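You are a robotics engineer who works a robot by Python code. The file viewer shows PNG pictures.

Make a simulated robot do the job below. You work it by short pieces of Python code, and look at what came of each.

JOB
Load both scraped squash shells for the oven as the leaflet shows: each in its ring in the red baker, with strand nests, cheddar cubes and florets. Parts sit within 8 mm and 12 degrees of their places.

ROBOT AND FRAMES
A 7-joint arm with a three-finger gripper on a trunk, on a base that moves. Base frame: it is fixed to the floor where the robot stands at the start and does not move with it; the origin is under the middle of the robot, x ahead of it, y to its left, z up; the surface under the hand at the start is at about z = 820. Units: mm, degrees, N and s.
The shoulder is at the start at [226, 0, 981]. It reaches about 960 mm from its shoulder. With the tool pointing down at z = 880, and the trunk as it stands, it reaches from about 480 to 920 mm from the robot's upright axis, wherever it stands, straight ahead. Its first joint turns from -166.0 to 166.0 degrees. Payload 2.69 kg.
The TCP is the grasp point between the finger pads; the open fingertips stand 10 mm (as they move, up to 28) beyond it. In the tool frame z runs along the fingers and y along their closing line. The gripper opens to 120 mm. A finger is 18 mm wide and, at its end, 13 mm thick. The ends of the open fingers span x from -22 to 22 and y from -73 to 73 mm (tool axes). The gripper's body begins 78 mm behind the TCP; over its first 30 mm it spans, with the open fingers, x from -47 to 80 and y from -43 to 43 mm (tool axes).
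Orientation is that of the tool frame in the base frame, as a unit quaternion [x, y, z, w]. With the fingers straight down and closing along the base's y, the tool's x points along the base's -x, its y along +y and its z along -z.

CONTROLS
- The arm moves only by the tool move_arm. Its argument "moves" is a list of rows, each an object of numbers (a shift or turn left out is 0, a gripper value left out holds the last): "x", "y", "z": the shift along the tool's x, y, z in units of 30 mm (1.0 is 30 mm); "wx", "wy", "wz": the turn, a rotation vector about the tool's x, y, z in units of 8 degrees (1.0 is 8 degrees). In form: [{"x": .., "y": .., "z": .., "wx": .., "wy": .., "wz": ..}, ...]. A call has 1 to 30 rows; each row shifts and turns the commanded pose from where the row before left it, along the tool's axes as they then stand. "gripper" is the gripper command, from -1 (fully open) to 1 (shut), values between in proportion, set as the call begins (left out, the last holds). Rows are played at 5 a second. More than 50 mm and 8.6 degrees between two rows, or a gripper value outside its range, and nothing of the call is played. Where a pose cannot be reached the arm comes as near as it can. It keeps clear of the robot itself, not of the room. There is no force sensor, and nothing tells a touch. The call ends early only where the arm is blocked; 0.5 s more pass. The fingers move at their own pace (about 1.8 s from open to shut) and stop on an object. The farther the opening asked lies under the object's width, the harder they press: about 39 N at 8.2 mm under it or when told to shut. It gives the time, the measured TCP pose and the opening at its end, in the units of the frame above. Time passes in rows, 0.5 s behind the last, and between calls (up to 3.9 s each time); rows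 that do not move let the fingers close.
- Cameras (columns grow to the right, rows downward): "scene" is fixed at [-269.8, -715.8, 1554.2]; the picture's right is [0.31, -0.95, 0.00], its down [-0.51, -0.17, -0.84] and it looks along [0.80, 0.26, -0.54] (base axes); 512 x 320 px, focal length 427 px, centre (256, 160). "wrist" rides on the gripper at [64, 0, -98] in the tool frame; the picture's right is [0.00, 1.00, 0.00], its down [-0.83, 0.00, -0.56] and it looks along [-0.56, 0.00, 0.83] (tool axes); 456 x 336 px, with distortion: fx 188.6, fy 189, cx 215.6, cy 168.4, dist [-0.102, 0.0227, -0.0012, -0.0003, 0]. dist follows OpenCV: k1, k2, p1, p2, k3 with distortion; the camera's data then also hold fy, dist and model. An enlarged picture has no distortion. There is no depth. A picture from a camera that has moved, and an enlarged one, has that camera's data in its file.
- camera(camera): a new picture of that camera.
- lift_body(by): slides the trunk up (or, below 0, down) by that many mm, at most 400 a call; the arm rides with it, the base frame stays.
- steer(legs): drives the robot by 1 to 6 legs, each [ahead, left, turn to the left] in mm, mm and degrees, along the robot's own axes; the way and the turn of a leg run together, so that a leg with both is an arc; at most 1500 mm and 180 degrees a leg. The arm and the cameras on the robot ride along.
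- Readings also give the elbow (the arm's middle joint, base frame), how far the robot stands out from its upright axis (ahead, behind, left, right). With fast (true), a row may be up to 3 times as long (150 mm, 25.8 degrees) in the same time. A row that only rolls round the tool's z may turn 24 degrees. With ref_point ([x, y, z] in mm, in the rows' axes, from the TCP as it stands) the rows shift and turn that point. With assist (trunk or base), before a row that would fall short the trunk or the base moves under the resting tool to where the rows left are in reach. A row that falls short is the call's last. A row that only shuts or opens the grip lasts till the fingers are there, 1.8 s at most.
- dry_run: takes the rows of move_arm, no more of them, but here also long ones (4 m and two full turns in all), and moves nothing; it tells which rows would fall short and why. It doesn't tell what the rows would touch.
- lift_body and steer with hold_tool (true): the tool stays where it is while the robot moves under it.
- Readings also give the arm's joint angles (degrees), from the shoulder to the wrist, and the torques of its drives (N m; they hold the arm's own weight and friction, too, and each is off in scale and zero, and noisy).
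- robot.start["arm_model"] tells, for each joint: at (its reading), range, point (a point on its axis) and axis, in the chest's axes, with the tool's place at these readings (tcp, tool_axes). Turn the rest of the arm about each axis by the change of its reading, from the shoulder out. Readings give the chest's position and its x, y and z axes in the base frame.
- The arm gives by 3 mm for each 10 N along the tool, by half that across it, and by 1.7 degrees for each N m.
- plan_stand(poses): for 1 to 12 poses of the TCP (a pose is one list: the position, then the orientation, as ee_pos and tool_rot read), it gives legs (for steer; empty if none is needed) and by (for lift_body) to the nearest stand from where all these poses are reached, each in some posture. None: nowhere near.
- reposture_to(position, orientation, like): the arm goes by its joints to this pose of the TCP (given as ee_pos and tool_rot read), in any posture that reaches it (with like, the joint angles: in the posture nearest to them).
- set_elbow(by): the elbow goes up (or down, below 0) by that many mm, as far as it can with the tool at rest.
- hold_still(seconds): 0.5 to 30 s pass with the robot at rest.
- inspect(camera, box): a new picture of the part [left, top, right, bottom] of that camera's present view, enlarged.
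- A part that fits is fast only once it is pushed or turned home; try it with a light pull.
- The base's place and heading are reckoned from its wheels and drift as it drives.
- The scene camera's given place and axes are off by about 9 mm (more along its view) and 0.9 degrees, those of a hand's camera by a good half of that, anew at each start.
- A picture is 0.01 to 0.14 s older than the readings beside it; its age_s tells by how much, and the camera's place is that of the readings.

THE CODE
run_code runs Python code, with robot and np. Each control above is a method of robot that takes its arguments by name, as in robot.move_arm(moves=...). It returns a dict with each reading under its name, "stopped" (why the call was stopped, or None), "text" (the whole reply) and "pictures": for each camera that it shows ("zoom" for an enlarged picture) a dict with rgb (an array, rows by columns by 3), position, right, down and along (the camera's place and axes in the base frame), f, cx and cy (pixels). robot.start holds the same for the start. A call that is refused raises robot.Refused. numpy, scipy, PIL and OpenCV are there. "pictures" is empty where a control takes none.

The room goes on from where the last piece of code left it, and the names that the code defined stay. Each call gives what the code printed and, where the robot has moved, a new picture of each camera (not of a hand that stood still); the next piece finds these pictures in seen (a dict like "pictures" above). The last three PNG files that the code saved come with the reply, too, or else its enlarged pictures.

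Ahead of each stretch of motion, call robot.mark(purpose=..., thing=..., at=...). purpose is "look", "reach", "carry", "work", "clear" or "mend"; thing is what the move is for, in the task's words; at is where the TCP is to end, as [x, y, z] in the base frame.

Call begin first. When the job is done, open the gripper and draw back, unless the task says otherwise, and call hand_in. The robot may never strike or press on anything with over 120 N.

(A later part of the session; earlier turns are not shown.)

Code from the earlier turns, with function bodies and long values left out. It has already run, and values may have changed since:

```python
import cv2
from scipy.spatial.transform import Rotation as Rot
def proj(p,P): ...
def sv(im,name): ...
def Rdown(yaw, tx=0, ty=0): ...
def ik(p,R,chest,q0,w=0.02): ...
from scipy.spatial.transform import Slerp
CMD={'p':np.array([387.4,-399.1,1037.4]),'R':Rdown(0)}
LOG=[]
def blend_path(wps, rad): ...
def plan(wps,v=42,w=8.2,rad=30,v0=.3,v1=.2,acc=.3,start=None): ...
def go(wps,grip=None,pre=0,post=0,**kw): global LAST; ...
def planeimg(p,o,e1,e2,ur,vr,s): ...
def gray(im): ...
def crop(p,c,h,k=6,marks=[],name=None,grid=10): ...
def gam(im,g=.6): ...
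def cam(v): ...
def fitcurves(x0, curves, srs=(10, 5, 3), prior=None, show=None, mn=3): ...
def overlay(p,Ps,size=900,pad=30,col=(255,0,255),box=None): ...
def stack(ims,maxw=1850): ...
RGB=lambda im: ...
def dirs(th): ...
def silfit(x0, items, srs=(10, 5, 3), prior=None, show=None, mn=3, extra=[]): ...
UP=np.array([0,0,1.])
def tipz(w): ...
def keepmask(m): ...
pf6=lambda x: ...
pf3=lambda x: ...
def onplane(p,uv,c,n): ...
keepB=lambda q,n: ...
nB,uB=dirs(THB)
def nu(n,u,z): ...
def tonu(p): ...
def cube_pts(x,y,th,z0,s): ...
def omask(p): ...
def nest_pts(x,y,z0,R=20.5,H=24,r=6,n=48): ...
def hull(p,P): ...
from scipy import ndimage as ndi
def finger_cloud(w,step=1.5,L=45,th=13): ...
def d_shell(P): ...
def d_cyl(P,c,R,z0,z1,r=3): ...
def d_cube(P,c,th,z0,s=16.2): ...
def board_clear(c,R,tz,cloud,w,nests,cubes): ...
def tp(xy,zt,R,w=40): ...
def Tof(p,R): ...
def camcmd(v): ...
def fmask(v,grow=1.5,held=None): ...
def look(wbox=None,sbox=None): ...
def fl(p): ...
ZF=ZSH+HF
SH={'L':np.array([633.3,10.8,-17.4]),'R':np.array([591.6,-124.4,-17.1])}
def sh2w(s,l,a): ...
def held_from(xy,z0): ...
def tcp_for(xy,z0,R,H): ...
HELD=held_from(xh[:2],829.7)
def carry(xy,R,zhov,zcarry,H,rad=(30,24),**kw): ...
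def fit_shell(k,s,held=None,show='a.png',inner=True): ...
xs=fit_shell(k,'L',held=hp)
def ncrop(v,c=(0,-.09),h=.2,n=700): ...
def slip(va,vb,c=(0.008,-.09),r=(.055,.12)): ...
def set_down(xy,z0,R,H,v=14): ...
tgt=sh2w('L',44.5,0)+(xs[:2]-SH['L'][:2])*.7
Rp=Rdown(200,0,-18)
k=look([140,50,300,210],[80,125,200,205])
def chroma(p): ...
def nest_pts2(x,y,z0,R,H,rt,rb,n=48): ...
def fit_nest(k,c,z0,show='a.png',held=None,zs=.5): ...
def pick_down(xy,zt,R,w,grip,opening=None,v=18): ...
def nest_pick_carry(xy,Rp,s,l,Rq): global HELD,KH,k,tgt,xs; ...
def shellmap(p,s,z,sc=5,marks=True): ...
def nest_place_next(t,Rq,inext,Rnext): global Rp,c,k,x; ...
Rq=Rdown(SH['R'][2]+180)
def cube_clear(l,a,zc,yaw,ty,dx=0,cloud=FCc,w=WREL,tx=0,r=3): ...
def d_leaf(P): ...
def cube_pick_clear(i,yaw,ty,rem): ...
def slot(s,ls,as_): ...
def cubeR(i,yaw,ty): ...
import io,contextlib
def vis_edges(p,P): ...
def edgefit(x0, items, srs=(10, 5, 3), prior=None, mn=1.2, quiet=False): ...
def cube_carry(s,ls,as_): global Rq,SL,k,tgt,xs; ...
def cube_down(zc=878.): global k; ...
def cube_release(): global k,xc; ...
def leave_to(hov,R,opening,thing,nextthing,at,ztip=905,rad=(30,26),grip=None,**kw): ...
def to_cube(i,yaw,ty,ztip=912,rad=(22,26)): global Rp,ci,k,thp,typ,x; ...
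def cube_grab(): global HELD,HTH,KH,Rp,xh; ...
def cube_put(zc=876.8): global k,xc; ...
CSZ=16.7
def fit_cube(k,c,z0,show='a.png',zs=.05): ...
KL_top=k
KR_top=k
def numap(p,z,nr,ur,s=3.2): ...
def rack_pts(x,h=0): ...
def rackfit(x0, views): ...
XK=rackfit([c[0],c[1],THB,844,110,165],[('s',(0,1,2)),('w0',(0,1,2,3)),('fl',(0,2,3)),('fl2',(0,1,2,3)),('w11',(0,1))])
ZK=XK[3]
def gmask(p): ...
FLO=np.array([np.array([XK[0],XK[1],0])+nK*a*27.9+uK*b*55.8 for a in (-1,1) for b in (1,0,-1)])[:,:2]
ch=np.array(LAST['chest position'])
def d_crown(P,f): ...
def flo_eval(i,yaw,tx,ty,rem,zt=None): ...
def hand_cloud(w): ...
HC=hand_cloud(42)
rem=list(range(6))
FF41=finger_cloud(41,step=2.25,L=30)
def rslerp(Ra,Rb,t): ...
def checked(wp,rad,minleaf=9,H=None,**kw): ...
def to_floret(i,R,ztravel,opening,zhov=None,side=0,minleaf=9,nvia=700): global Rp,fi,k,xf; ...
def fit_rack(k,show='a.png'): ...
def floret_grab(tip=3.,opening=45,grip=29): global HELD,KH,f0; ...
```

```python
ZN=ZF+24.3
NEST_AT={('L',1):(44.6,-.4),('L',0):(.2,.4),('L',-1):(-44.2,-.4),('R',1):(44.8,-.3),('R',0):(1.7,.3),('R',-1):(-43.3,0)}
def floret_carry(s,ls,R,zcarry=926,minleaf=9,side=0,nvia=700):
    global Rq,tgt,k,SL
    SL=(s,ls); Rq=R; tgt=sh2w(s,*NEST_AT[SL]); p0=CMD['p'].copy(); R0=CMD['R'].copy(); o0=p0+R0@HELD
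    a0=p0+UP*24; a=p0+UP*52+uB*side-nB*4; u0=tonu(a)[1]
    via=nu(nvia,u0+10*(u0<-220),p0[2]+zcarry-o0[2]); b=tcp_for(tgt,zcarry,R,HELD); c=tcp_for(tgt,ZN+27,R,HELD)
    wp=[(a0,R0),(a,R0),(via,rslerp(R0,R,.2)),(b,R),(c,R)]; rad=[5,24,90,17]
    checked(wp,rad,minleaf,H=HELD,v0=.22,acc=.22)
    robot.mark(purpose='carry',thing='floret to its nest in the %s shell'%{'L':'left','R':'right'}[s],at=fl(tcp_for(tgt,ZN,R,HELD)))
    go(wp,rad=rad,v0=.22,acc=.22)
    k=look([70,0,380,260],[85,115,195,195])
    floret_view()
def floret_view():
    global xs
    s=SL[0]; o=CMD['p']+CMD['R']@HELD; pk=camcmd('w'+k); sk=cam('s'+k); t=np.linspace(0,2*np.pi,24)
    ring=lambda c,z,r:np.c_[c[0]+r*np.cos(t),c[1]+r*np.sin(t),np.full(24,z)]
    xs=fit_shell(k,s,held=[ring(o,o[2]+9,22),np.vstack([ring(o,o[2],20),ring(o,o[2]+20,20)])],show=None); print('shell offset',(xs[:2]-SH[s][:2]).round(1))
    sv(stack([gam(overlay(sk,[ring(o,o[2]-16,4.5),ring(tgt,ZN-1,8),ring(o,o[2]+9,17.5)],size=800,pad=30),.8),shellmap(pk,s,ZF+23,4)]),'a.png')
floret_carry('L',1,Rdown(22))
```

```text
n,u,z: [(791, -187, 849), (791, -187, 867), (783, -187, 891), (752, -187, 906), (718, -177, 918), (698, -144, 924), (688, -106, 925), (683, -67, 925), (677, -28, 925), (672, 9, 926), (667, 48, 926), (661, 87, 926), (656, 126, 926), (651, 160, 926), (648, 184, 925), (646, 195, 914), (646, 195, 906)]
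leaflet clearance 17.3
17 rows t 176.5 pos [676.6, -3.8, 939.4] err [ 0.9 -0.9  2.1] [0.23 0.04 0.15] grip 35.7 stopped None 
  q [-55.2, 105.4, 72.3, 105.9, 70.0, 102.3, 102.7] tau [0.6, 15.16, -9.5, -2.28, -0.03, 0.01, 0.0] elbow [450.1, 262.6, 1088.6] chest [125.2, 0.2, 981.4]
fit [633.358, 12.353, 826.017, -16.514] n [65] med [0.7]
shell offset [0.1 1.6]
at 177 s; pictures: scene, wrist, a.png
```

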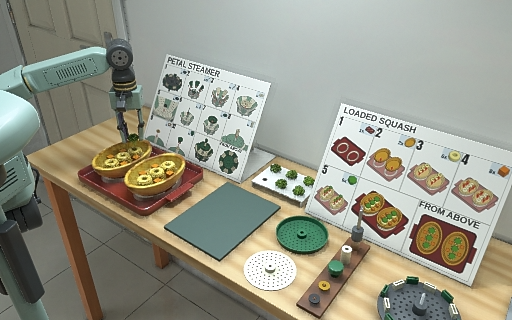

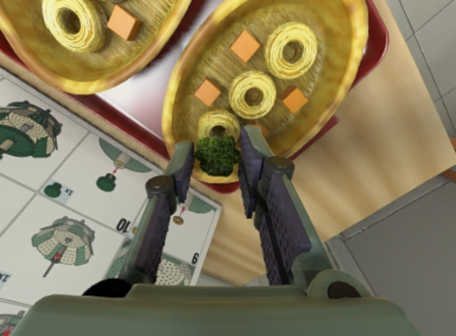

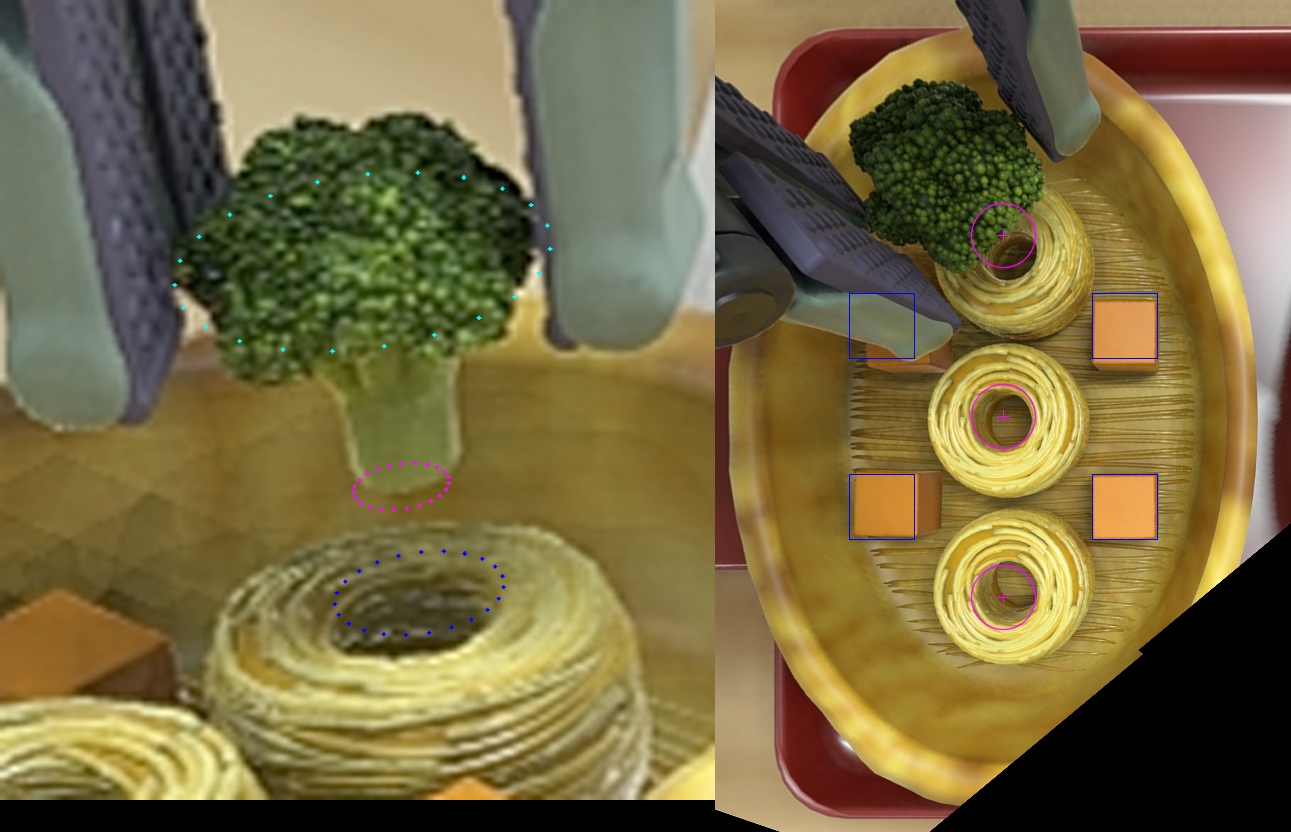

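```python
def w2sh(s,p):
    n,u=dirs(SH[s][2]); d=np.asarray(p)[:2]-SH[s][:2]; return np.array([d@n[:2],d@u[:2]])
def fit_cubes(v,s,ids,m,init=None,off=(0,0)):
    p=camcmd(v); out={}
    for ls,as_ in ids:
        c=sh2w(s,22.7*ls,30.4*as_)+off
        pf=lambda x:cube_pts(x[0],x[1],x[2],ZF,CSZ)
        with contextlib.redirect_stdout(io.StringIO()):
            x=edgefit([*c,SH[s][2]],[(p,pf,m)],srs=(12,6,3),prior=lambda x:[(x[2]-SH[s][2])/3])
        out[(ls,as_)]=x
    return out
REF={}; ims=[]
for s,kk in (('L',KL_top),('R',KR_top)):
    v='w'+kk; p=camcmd(v); m=fmask(v,1.5)
    cu=fit_cubes(v,s,[(1,-1),(-1,-1),(-1,1)],m); ne={}; Ps=[]
    for ls in (1,0,-1):
        pf=lambda x:nest_pts2(x[0],x[1],ZF,20.4,25,9.8,4.7)
        with contextlib.redirect_stdout(io.StringIO()):
            x=silfit(sh2w(s,*NEST_AT[(s,ls)]),[(p,pf,keepmask(m))],srs=(8,5,3))
        ne[ls]=x; t=np.linspace(0,2*np.pi,24); Ps+=[hull(p,pf(x)),np.c_[x[0]+7.4*np.cos(t),x[1]+7.4*np.sin(t),np.full(24,ZF+1)],np.c_[x[0]+7.4*np.cos(t),x[1]+7.4*np.sin(t),np.full(24,ZF+21)]]
    REF[s]=dict(cu=cu,ne=ne)
    print(s,'cubes',{a:(w2sh(s,b).round(1).tolist(),round(b[2]-SH[s][2],1)) for a,b in cu.items()},'\n  nests',{a:w2sh(s,b).round(1).tolist() for a,b in ne.items()})
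    ims.append(overlay(p,Ps+[cube_pts(*x,ZF,CSZ) for x in cu.values()],size=1200))
sv(stack(ims),'a.png')
cu=fit_cubes('w'+k,'L',[(1,-1),(-1,-1),(-1,1)],fmask('w'+k,1.5))
print({a:(w2sh('L',b)-w2sh('L',REF['L']['cu'][a])).round(1).tolist() for a,b in cu.items()})
```

```text
L cubes {(1, -1): ([21.3, -30.3], np.float64(-0.2)), (-1, -1): ([-24.5, -30.6], np.float64(2.5)), (-1, 1): ([-23.2, 31.5], np.float64(-10.5))} 
  nests {1: [45.2, -1.5], 0: [0.3, 0.3], -1: [-45.3, -1.1]}
R cubes {(1, -1): ([21.3, -30.1], np.float64(-0.8)), (-1, -1): ([-25.1, -30.6], np.float64(3.7)), (-1, 1): ([-23.5, 31.7], np.float64(2.6))} 
  nests {1: [44.3, -0.6], 0: [1.2, 0.2], -1: [-43.5, -1.0]}
{(1, -1): [1.0, 0.4], (-1, -1): [1.4, 1.1], (-1, 1): [0.9, 1.0]}
at 177 s; pictures: a.png
```

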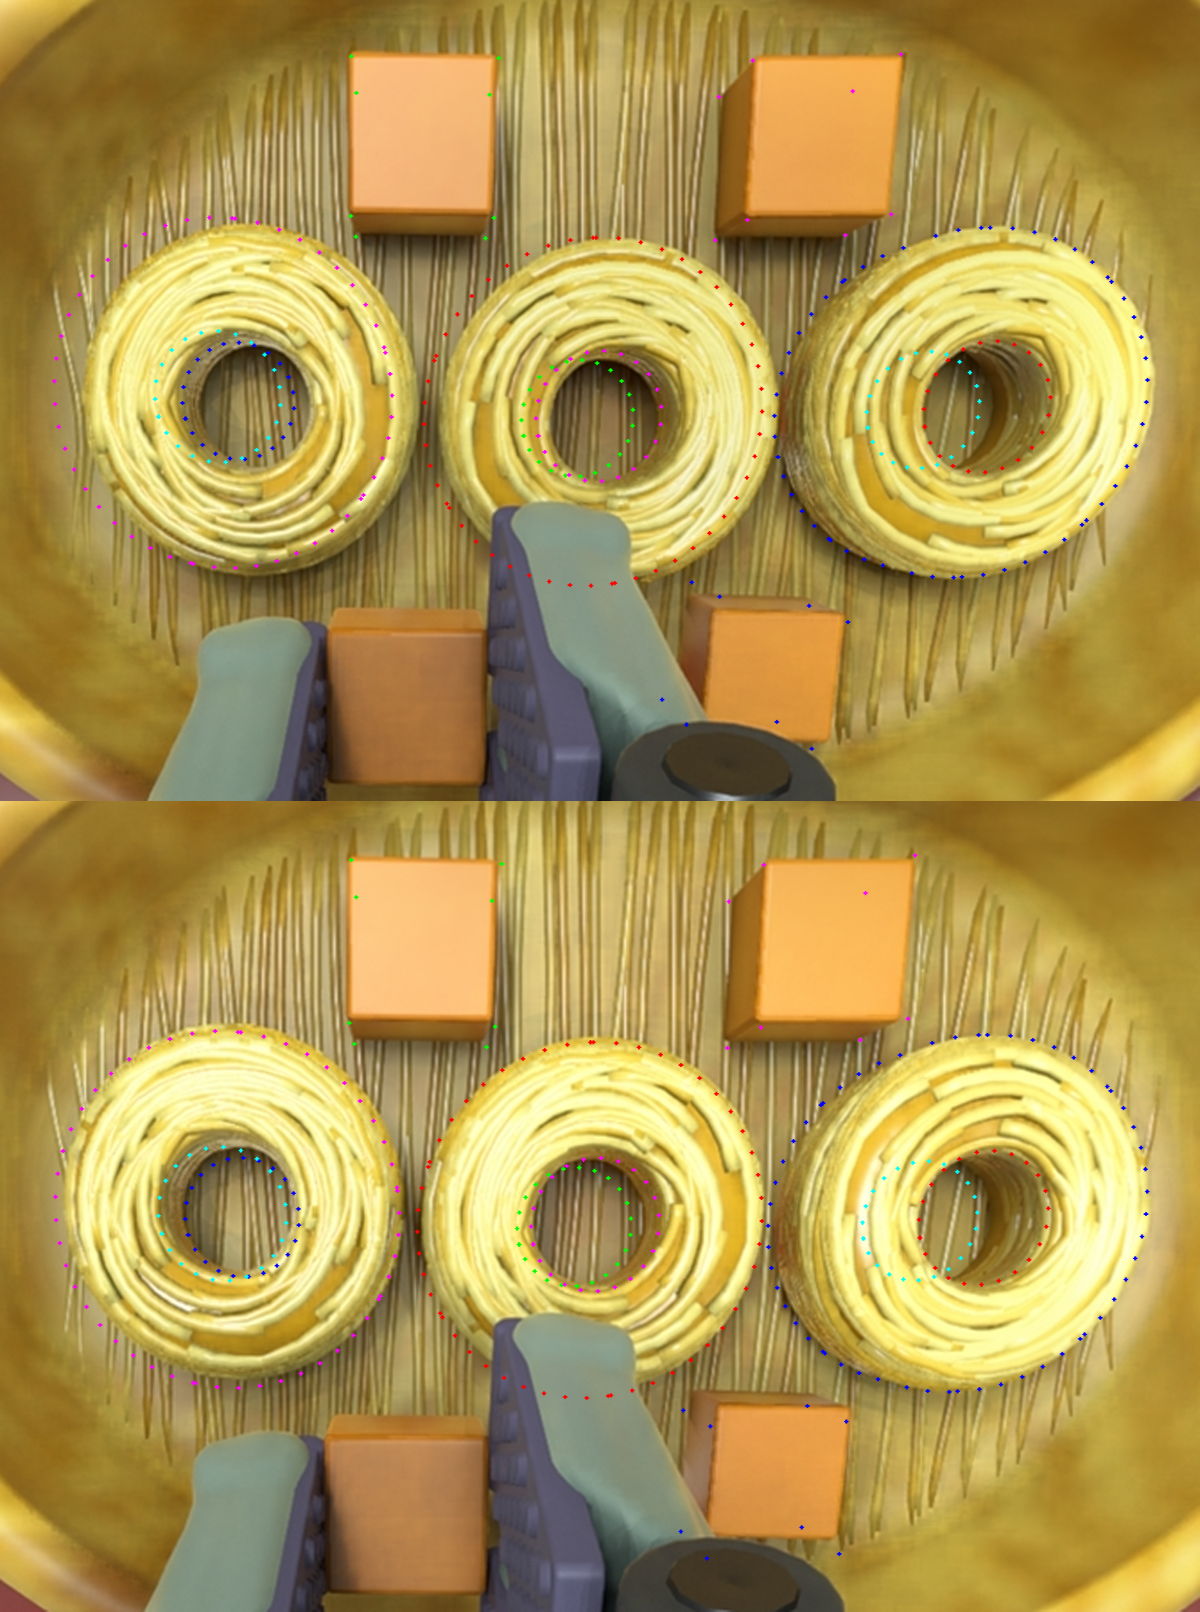

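```python
NREF={('L',1):(42.0,-.6),('L',0):(-1.6,.3),('L',-1):(-46.0,-1.1),('R',1):(43.5,-1.4),('R',0):(.75,-.5),('R',-1):(-44.,-1.)}
RV={'L':'w'+KL_top,'R':'w'+KR_top}
def planemask(p,m,o,e1,e2,ur,vr,s):
    q=dict(p); q['rgb']=np.repeat((m==0)[...,None].astype('uint8')*255,3,2)*(p['rgb'].sum(2,keepdims=True)>0).astype('uint8'); return planeimg(q,o,e1,e2,ur,vr,s)[...,0]>200
def reg_nest(v,s,ls,z=878.5,sc=5):
    pa,pb=camcmd(RV[s]),camcmd(v); n,u=dirs(SH[s][2]); o=np.array([*sh2w(s,*NREF[(s,ls)]),z]); a=((-26,26),(-26,26),sc)
    A=gray(planeimg(pa,o,n,u,*a)); B=gray(planeimg(pb,o,n,u,*a))
    mb=fmask(v,1.5)|cv2.dilate(ndi.binary_fill_holes(ndi.binary_opening(gmask(pb)&(pb['rgb'][...,1]>pb['rgb'][...,0]*1.15),iterations=2)).astype('uint8'),np.ones((13,13),'uint8'))
    ma=planemask(pa,fmask(RV[s],1.5),o,n,u,*a); mb=planemask(pb,mb,o,n,u,*a)
    g=np.arange(-26,26,1/sc); U,V=np.meshgrid(g,g); rr=np.hypot(U,V); ma&=(rr>9)&(rr<16)
    hp=lambda g:(lambda d:d/np.sqrt(cv2.GaussianBlur(d*d,(0,0),10)+4))(cv2.GaussianBlur(g,(0,0),1.2)-cv2.GaussianBlur(g,(0,0),6))
    A,B=hp(A),hp(B); best=[]
    for dy in range(-22,23):
        for dx in range(-22,23):
            Bs=np.roll(B,(-dy,-dx),(0,1)); mm=ma&np.roll(mb,(-dy,-dx),(0,1))
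            if mm.sum()>2500: best.append((np.corrcoef(A[mm],Bs[mm])[0,1],dx/sc,dy/sc,mm.sum()/sc/sc))
    return max(best) if best else None
def nest_now(v,s,ls,sh,show='a.png'):
    p=camcmd(v); Ps=[]; t=np.linspace(0,2*np.pi,30)
    for l in (1,0,-1):
        x=sh2w(s,*(np.array(NREF[(s,l)])+sh)); Ps+=[np.vstack([hull(p,nest_pts2(x[0],x[1],ZF,20.4,25,9.8,4.7)),np.c_[x[0]+7.4*np.cos(t),x[1]+7.4*np.sin(t),np.full(30,ZF+21)]])]
    sv(gam(overlay(p,Ps,size=900),.85),show)
R_=[(l,reg_nest('w'+k,'L',l)) for l in (1,0,-1)]; print([(l,np.round(r,2).tolist() if r else None) for l,r in R_])
sh=np.mean([r[1:3] for l,r in R_ if r and r[0]>.4],0); print(sh); nest_now('w'+k,'L',1,sh)
```

```text
[(1, [0.87, 0.2, 0.2, 292.2]), (0, [0.83, 0.6, 0.4, 426.0]), (-1, [0.79, 1.4, 0.4, 548.8])]
[0.73333333 0.33333333]
at 177 s; pictures: a.png
```

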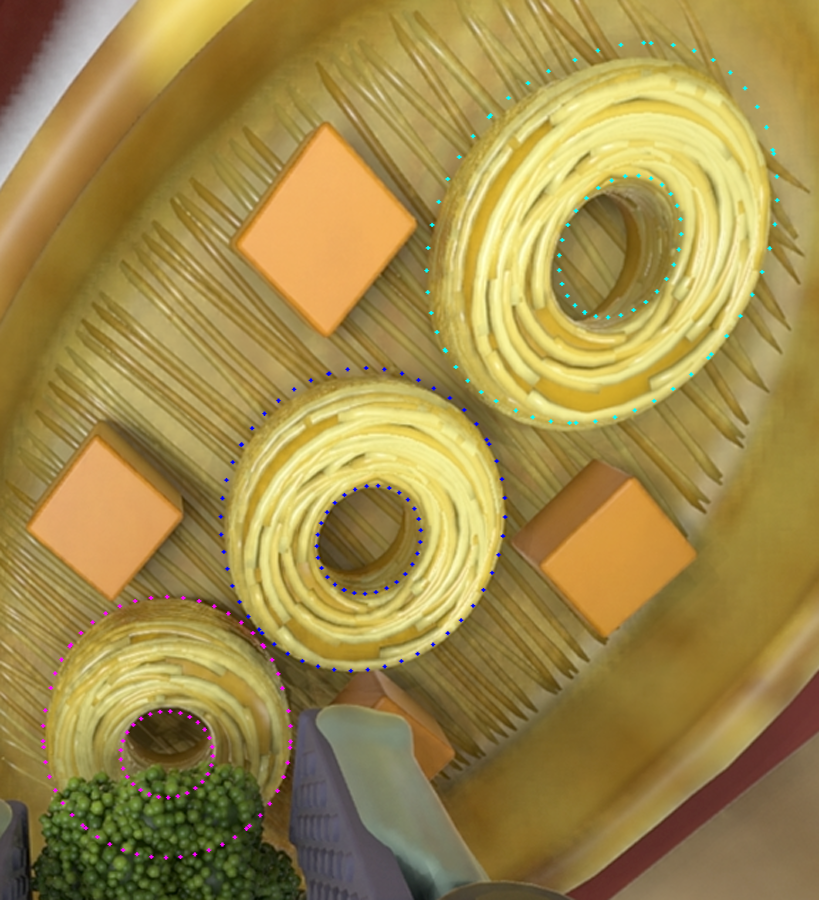

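```python
import inspect as _i
xy=sh2w('L',42.5,-.3)
robot.mark(purpose='carry',thing='floret into its nest in the left shell',at=fl(tcp_for(xy,ZN-.5,Rq,HELD)))
r=set_down(xy,ZN-.5,Rq,HELD)
k=look([110,40,340,240],[110,125,180,185])
sk=cam('s'+k); pk=camcmd('w'+k)
sv(stack([gam(sk['rgb'],.8),gam(pk['rgb'],.8)]),'a.png')
```

```text
5 rows t 177.8 pos [675.0, -2.5, 909.5] err [ 1.2 -0.3 -0.3] [-0.09 -0.13  0.37] grip 35.7 stopped None 
  q [-56.2, 103.1, 74.4, 108.6, 72.4, 100.0, 102.1] tau [0.9, 15.6, -9.8, -1.69, -0.09, 0.0, 0.04] elbow [449.1, 271.0, 1067.4] chest [125.2, 0.2, 981.4]
at 178 s; pictures: scene, wrist, a.png
```

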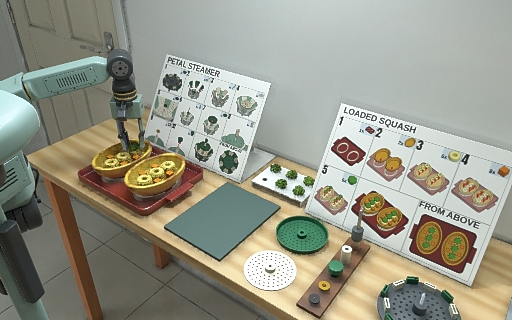

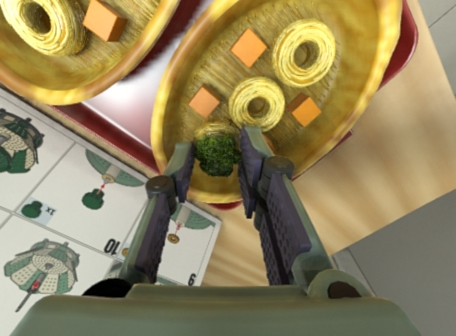

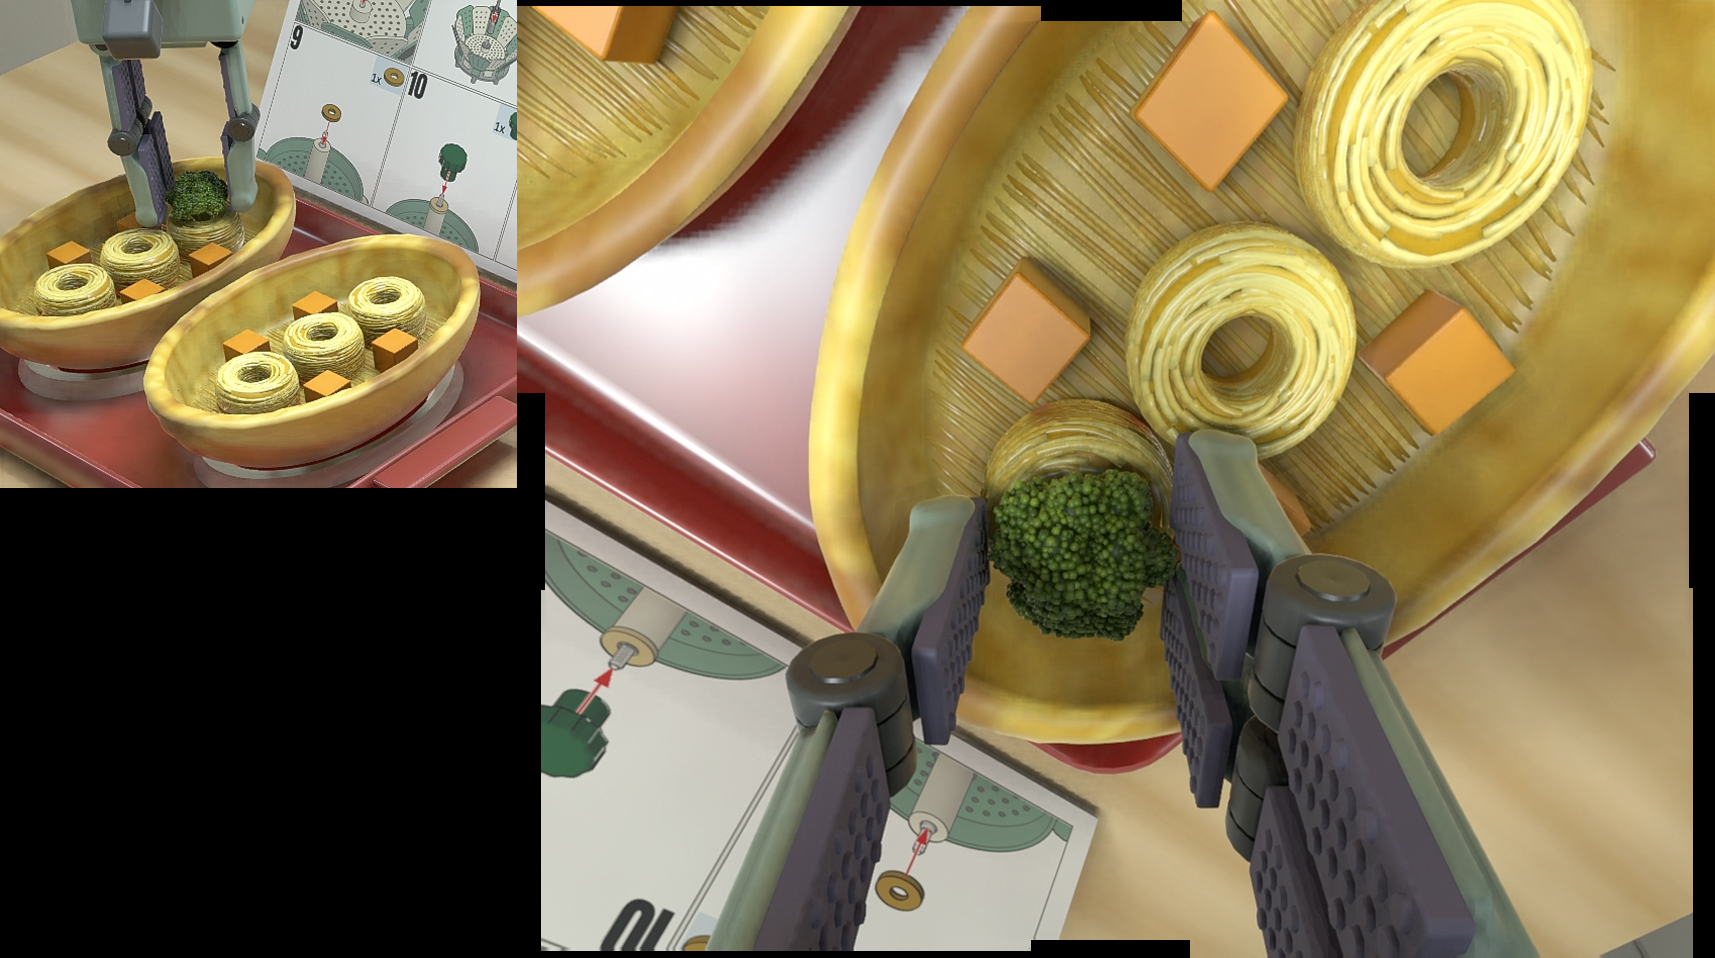

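```python
o=CMD['p']+CMD['R']@HELD
sv(gam(crop(sk,proj(sk,o),70,7,grid=0),.7),'a.png')
print(o)
```

```text
[673.76550172  -2.19550577 878.7       ]
at 178 s; pictures: a.png
```

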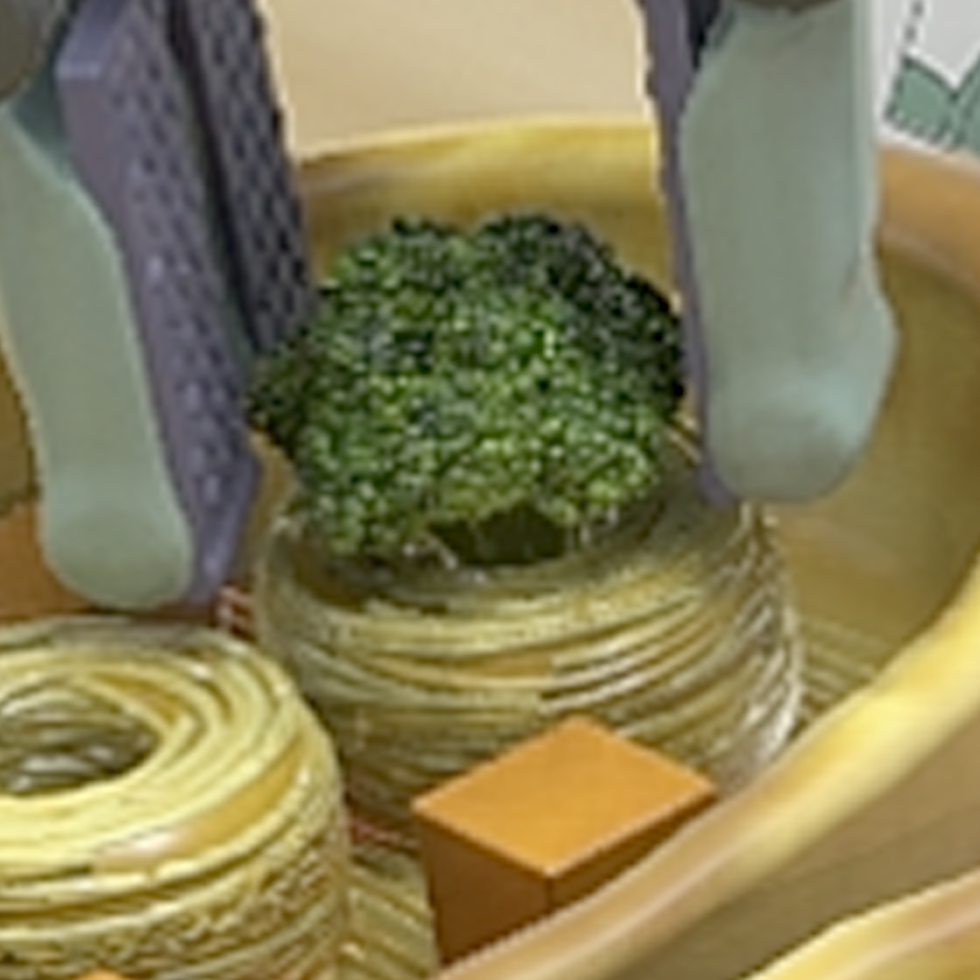

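```python
to_floret(1,Rdown(28),921,41)
kk=look(None,[110,125,180,185]); sk=cam('s'+kk)
sv(gam(crop(sk,proj(sk,np.array([*sh2w('L',43,0),885])),110,4,grid=0),.8),'b.png')
```

```text
n,u,z: [(644, 195, 894), (645, 189, 917), (650, 152, 921), (655, 110, 921), (660, 69, 921), (665, 27, 921), (671, -13, 921), (676, -55, 921), (681, -97, 921), (687, -138, 921), (693, -180, 920), (708, -218, 918), (741, -241, 911), (774, -241, 903), (790, -241, 890), (791, -241, 882)]
leaflet clearance 58.0
1 rows t 178.4 pos [675.1, -2.9, 909.6] err [ 1.3 -0.7 -0.2] [-0.09 -0.13  0.37] grip 41.4 stopped None 
  q [-56.1, 103.1, 74.4, 108.5, 72.4, 100.0, 102.0] tau [1.29, 15.52, -10.23, -2.1, -0.11, 0.04, 0.07] elbow [449.7, 268.5, 1071.1] chest [125.2, 0.2, 981.4]
16 rows t 182.1 pos [687.7, -464.3, 911.6] err [ 1.9 -1.   1.2] [-0.11 -0.03 -0.23] grip 41.4 stopped None 
  q [17.7, 108.2, 93.8, 53.3, 73.2, 97.7, 80.6] tau [0.55, 23.83, -7.53, -1.8, -0.03, 0.02, 0.01] elbow [541.7, -136.5, 1088.2] chest [126.5, -0.3, 977.2]
fit [ 0.5   0.57 -2.54] n [40, 21, 43, 70] med [0.49, 0.12, 0.72, 0.87]
crown centroid off (n,u) -0.3 -0.7 R 16.9
at 182 s; pictures: scene, wrist, a.png, b.png
```

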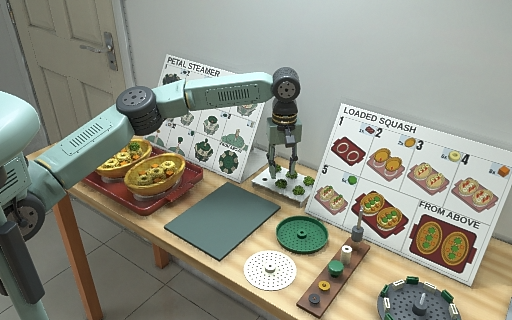

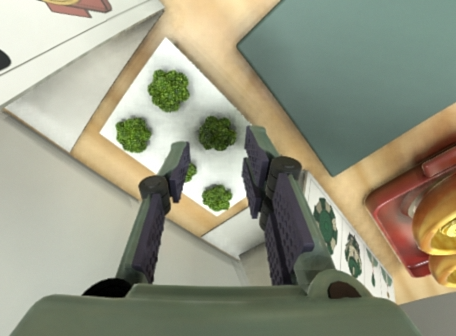

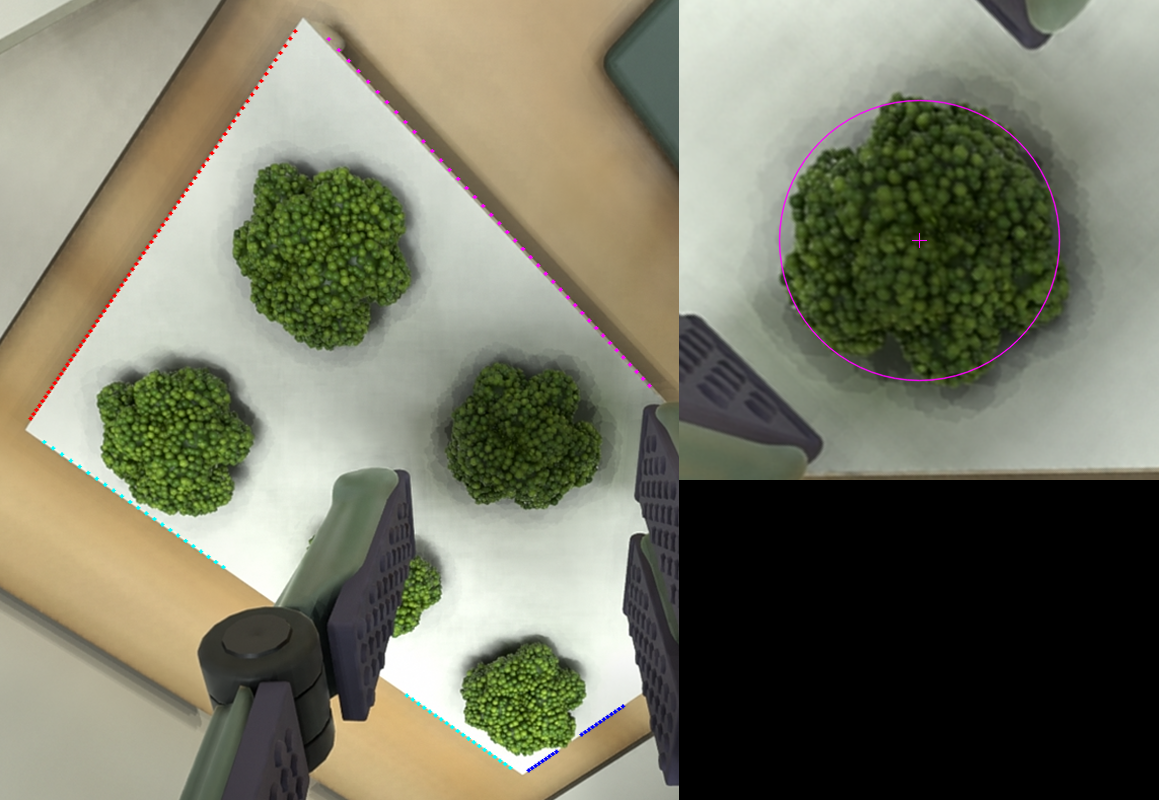

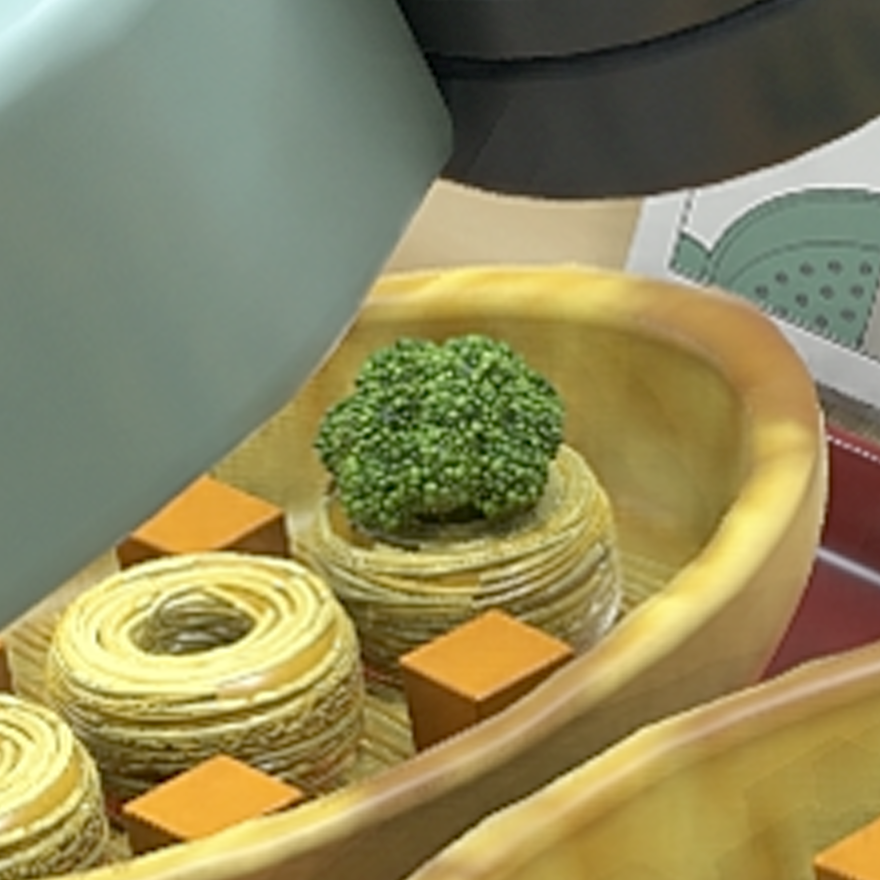

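```python
for p,R,r in LOG[-9:]: print(p.round(1), np.round(r['ee_pos'],1), r.get('gripper_width',None))
print(tipz(35),tipz(41),tipz(45))
```

```text
[623.3 -94.5 903.1] [625.4 -94.  903.7] None
[623.3 -94.5 903.1] [625.3 -93.9 903.7] None
[ 701.8 -409.9  910.4] [ 702.  -409.6  910.3] None
[ 701.9 -411.9  872.5] [ 702.4 -412.7  872.8] None
[ 701.9 -411.9  872.5] [ 702.3 -412.8  872.4] None
[675.7  -2.9 937.3] [676.6  -3.8 939.4] None
[673.8  -2.2 909.8] [675.   -2.5 909.5] None
[673.8  -2.2 909.8] [675.1  -2.9 909.6] None
[ 685.8 -463.3  910.4] [ 687.7 -464.3  911.6] None
28.096984848482926 27.991358433920603 27.83677312909913
at 182 s; pictures: none, as the robot has not moved
```

```python
xf[2]=-1.9
r=floret_grab()
print(HELD)
```

```text
5 rows t 183.4 pos [690.0, -463.0, 872.4] err [ 3.7 -0.3  0.8] [-0.08 -0.14  0.38] grip 45.3 stopped None 
  q [16.0, 105.3, 94.9, 56.9, 74.6, 94.3, 78.8] tau [0.69, 23.89, -8.57, -2.03, -0.13, 0.02, 0.07] elbow [551.2, -129.5, 1072.0] chest [126.5, -0.3, 977.2]
1 rows t 184.5 pos [690.4, -463.4, 872.6] err [ 4.1 -0.7  1. ] [0.   0.   0.02] grip 35.6 stopped None 
  q [16.1, 105.3, 94.9, 56.8, 74.6, 94.3, 79.2] tau [1.68, 23.82, -8.15, -2.29, -0.12, 0.08, 0.07] elbow [553.9, -130.0, 1070.5] chest [126.5, -0.3, 977.2]
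[ 0.          0.         31.09698485]
at 185 s; pictures: scene, wrist, e.png
```

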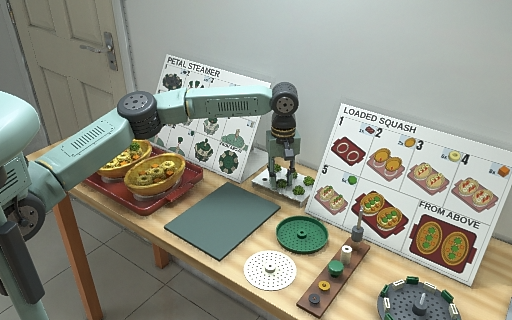

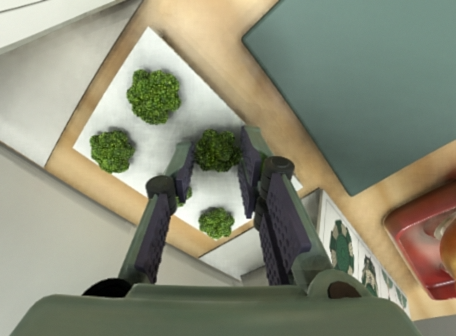

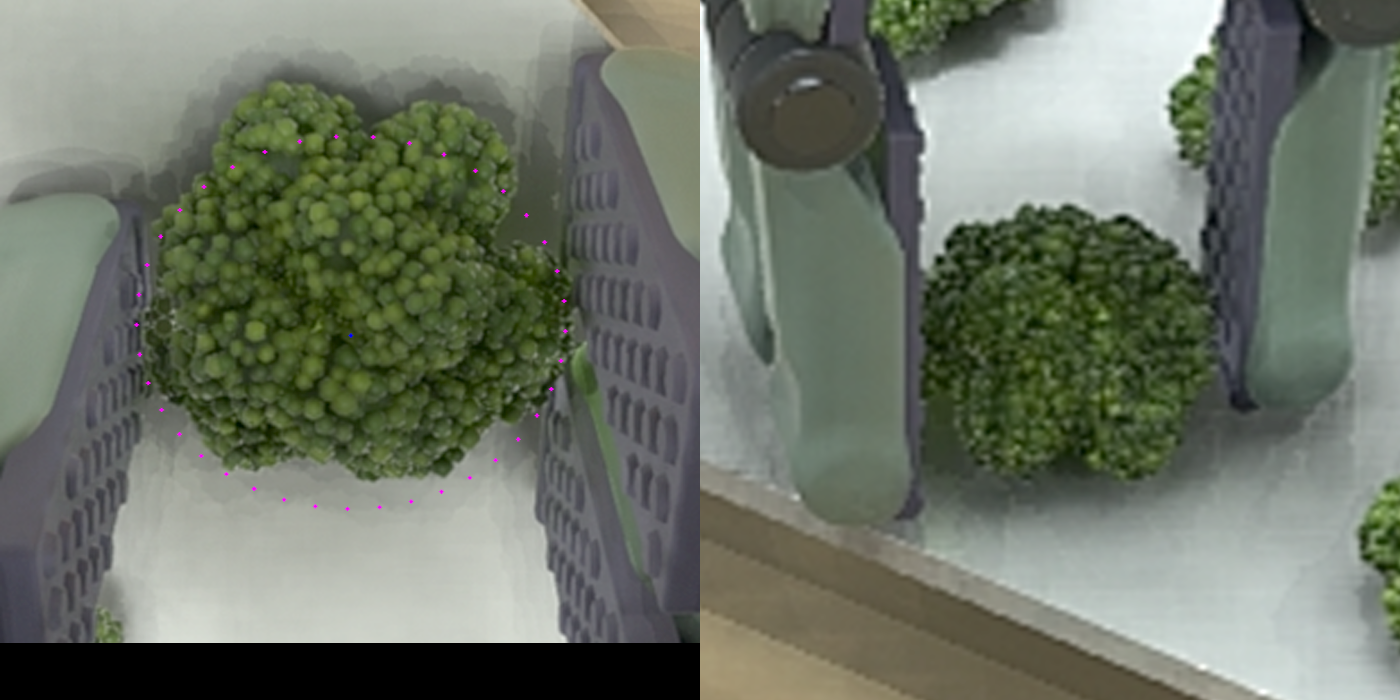

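```python
k=look([60,20,400,250],None)
x2=fit_rack(k)
f1=FLO[fi]+x2[:2]
print(held_from(f1,ZK+x2[2]))
```

```text
fit [-1.8  -1.35 -2.01] n [33, 13, 33, 70] med [0.21, 1.25, 0.3, 0.55]
crown centroid off (n,u) -0.8 0.7 R 17.4
[ 2.9339828  -0.61242939 31.20218604]
at 185 s; pictures: a.png
```

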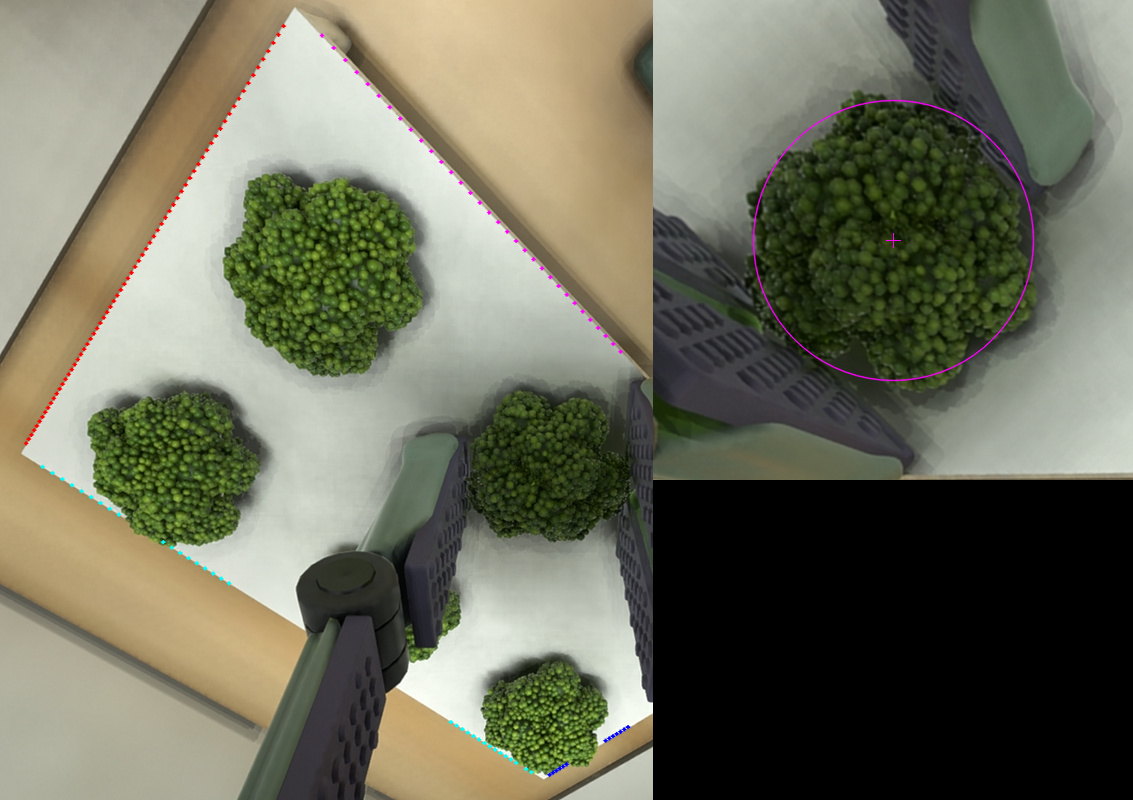

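```python
HELD=np.array([2.8,.1,31.2])
floret_carry('L',-1,Rdown(-33),zcarry=928)
for ls in (1,0,-1): print(ls,reg_nest('w'+k,'L',ls))
```

```text
n,u,z: [(789, -242, 849), (789, -242, 867), (779, -241, 892), (746, -237, 908), (711, -222, 920), (687, -189, 926), (670, -150, 927), (657, -111, 928), (644, -71, 928), (632, -31, 928), (619, 7, 928), (606, 47, 928), (593, 87, 928), (580, 126, 928), (569, 161, 928), (561, 186, 927), (558, 196, 914), (557, 196, 906)]
leaflet clearance 55.6
18 rows t 188.5 pos [594.0, 22.7, 938.1] err [0.7 0.7 0.7] [-0.07 -0.22  0.23] grip 35.6 stopped None 
  q [-66.7, 102.8, 65.2, 120.9, 65.9, 103.5, 152.9] tau [1.73, 13.2, -8.55, -3.04, -0.05, 0.0, -0.01] elbow [391.3, 307.4, 1073.1] chest [126.0, 0.0, 979.3]
fit [631.555, 11.407, 825.441, -17.137] n [77] med [1.33]
shell offset [-1.7  0.6]
1 (np.float64(0.017428942555318776), -4.4, -3.0, np.float64(102.32000000000001))
0 (np.float64(0.8609469543418807), -2.6, -0.4, np.float64(167.95999999999998))
-1 (np.float64(0.8258522013900016), -1.6, -0.2, np.float64(294.68))
at 189 s; pictures: scene, wrist, a.png
```

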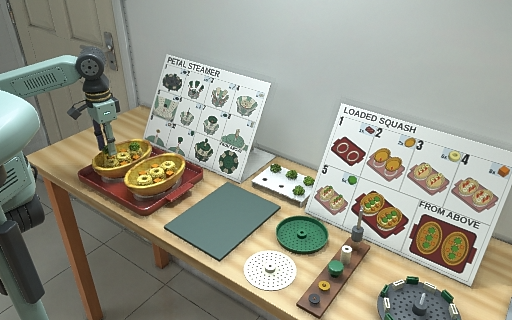

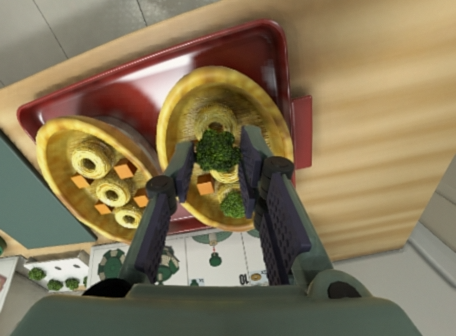

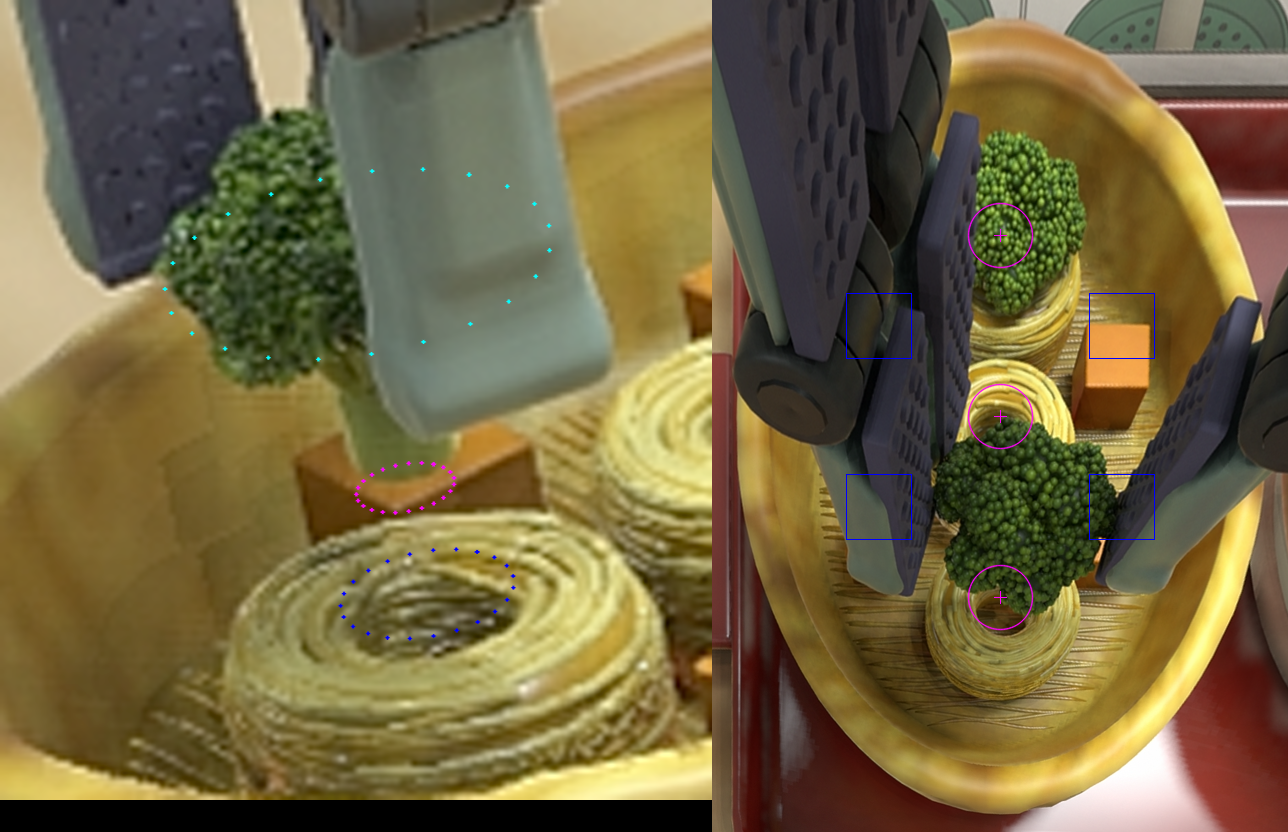

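```python
nest_now('w'+k,'L',-1,(-1.6,-.2),show='b.png')
o=CMD['p']+CMD['R']@HELD
kk=look(None,[92,135,132,175]); sk=cam('s'+kk)
c=proj(sk,o-UP*18); print(c, sk['rgb'].shape)
t=np.linspace(0,2*np.pi,24); ring=lambda c,z,r:np.c_[c[0]+r*np.cos(t),c[1]+r*np.sin(t),np.full(24,z)]
sv(gam(overlay(sk,[ring(o,o[2]-14.5,5.2),ring(tgt,ZN-2.5,7.5),np.array([[*o[:2],z] for z in np.arange(860,925,2.)]),hull(sk,nest_pts2(tgt[0],tgt[1],ZF,20.4,25,9.8,4.7))],size=1100,pad=20),.8),'a.png')
```

```text
[249.14058032 179.96186496] (323, 517, 3)
at 189 s; pictures: b.png, a.png
```

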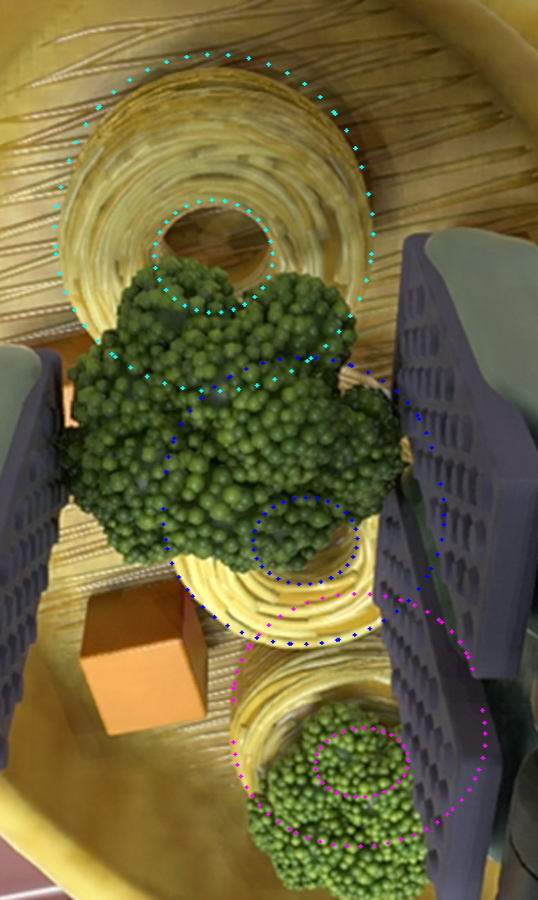

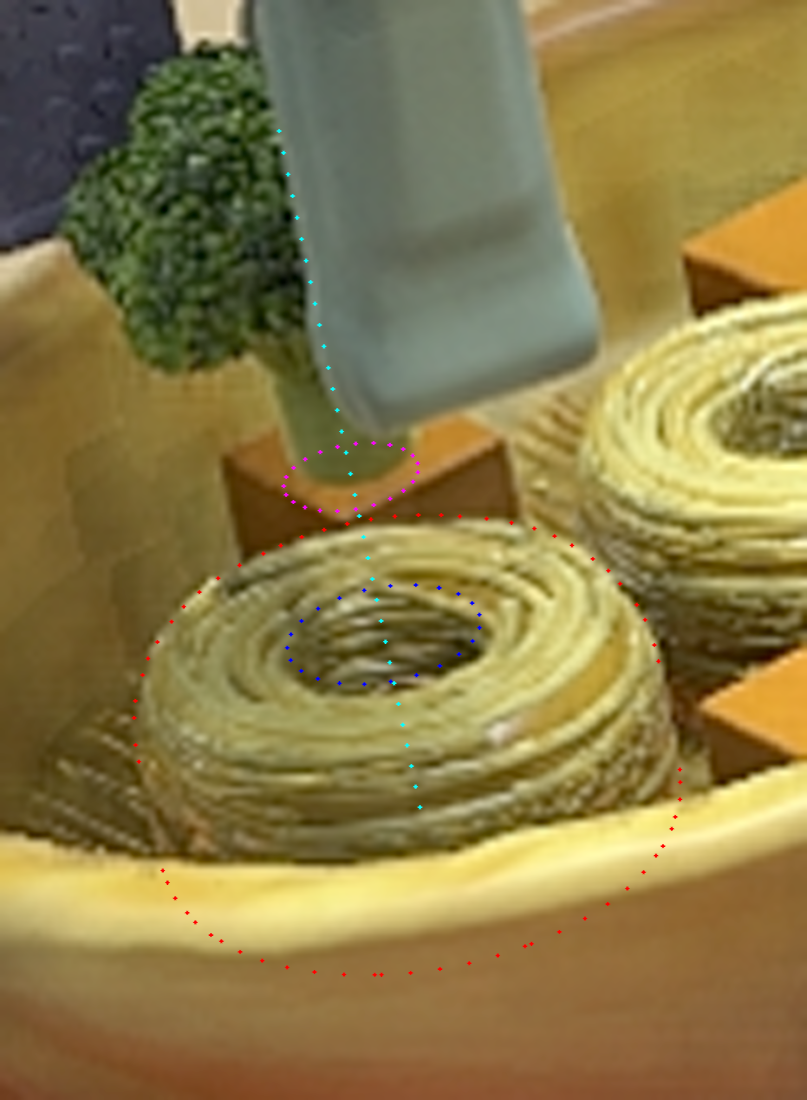

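```python
def floret_in(l,a,dz=-1):
    global k
    s=SL[0]; xy=sh2w(s,l,a)
    robot.mark(purpose='carry',thing='floret into its nest in the %s shell'%{'L':'left','R':'right'}[s],at=fl(tcp_for(xy,ZN+dz,Rq,HELD)))
    set_down(xy,ZN+dz,Rq,HELD)
    c=proj(seen['scene'],np.array([*xy,ZN])); bx=[int(c[0])-25,int(c[1])-22,int(c[0])+25,int(c[1])+18]
    k=look([130,50,310,230],bx); sk=cam('s'+k); pk=camcmd('w'+k); o=CMD['p']+CMD['R']@HELD
    sv(stack([gam(crop(sk,proj(sk,o),90,4.5,grid=0),.75),gam(cv2.resize(pk['rgb'],None,fx=.8,fy=.8,interpolation=cv2.INTER_AREA),.8)]),'a.png')
floret_in(-45.4,-1.0)
```

```text
5 rows t 189.8 pos [591.8, 21.7, 910.0] err [-0.2 -0.1  0.6] [-0.14 -0.08  0.23] grip 35.6 stopped None 
  q [-67.2, 100.6, 68.0, 123.6, 68.7, 101.7, 152.1] tau [0.98, 13.45, -9.49, -2.39, -0.01, -0.02, -0.02] elbow [390.6, 310.3, 1060.3] chest [126.0, 0.0, 979.3]
at 190 s; pictures: scene, wrist, a.png
```

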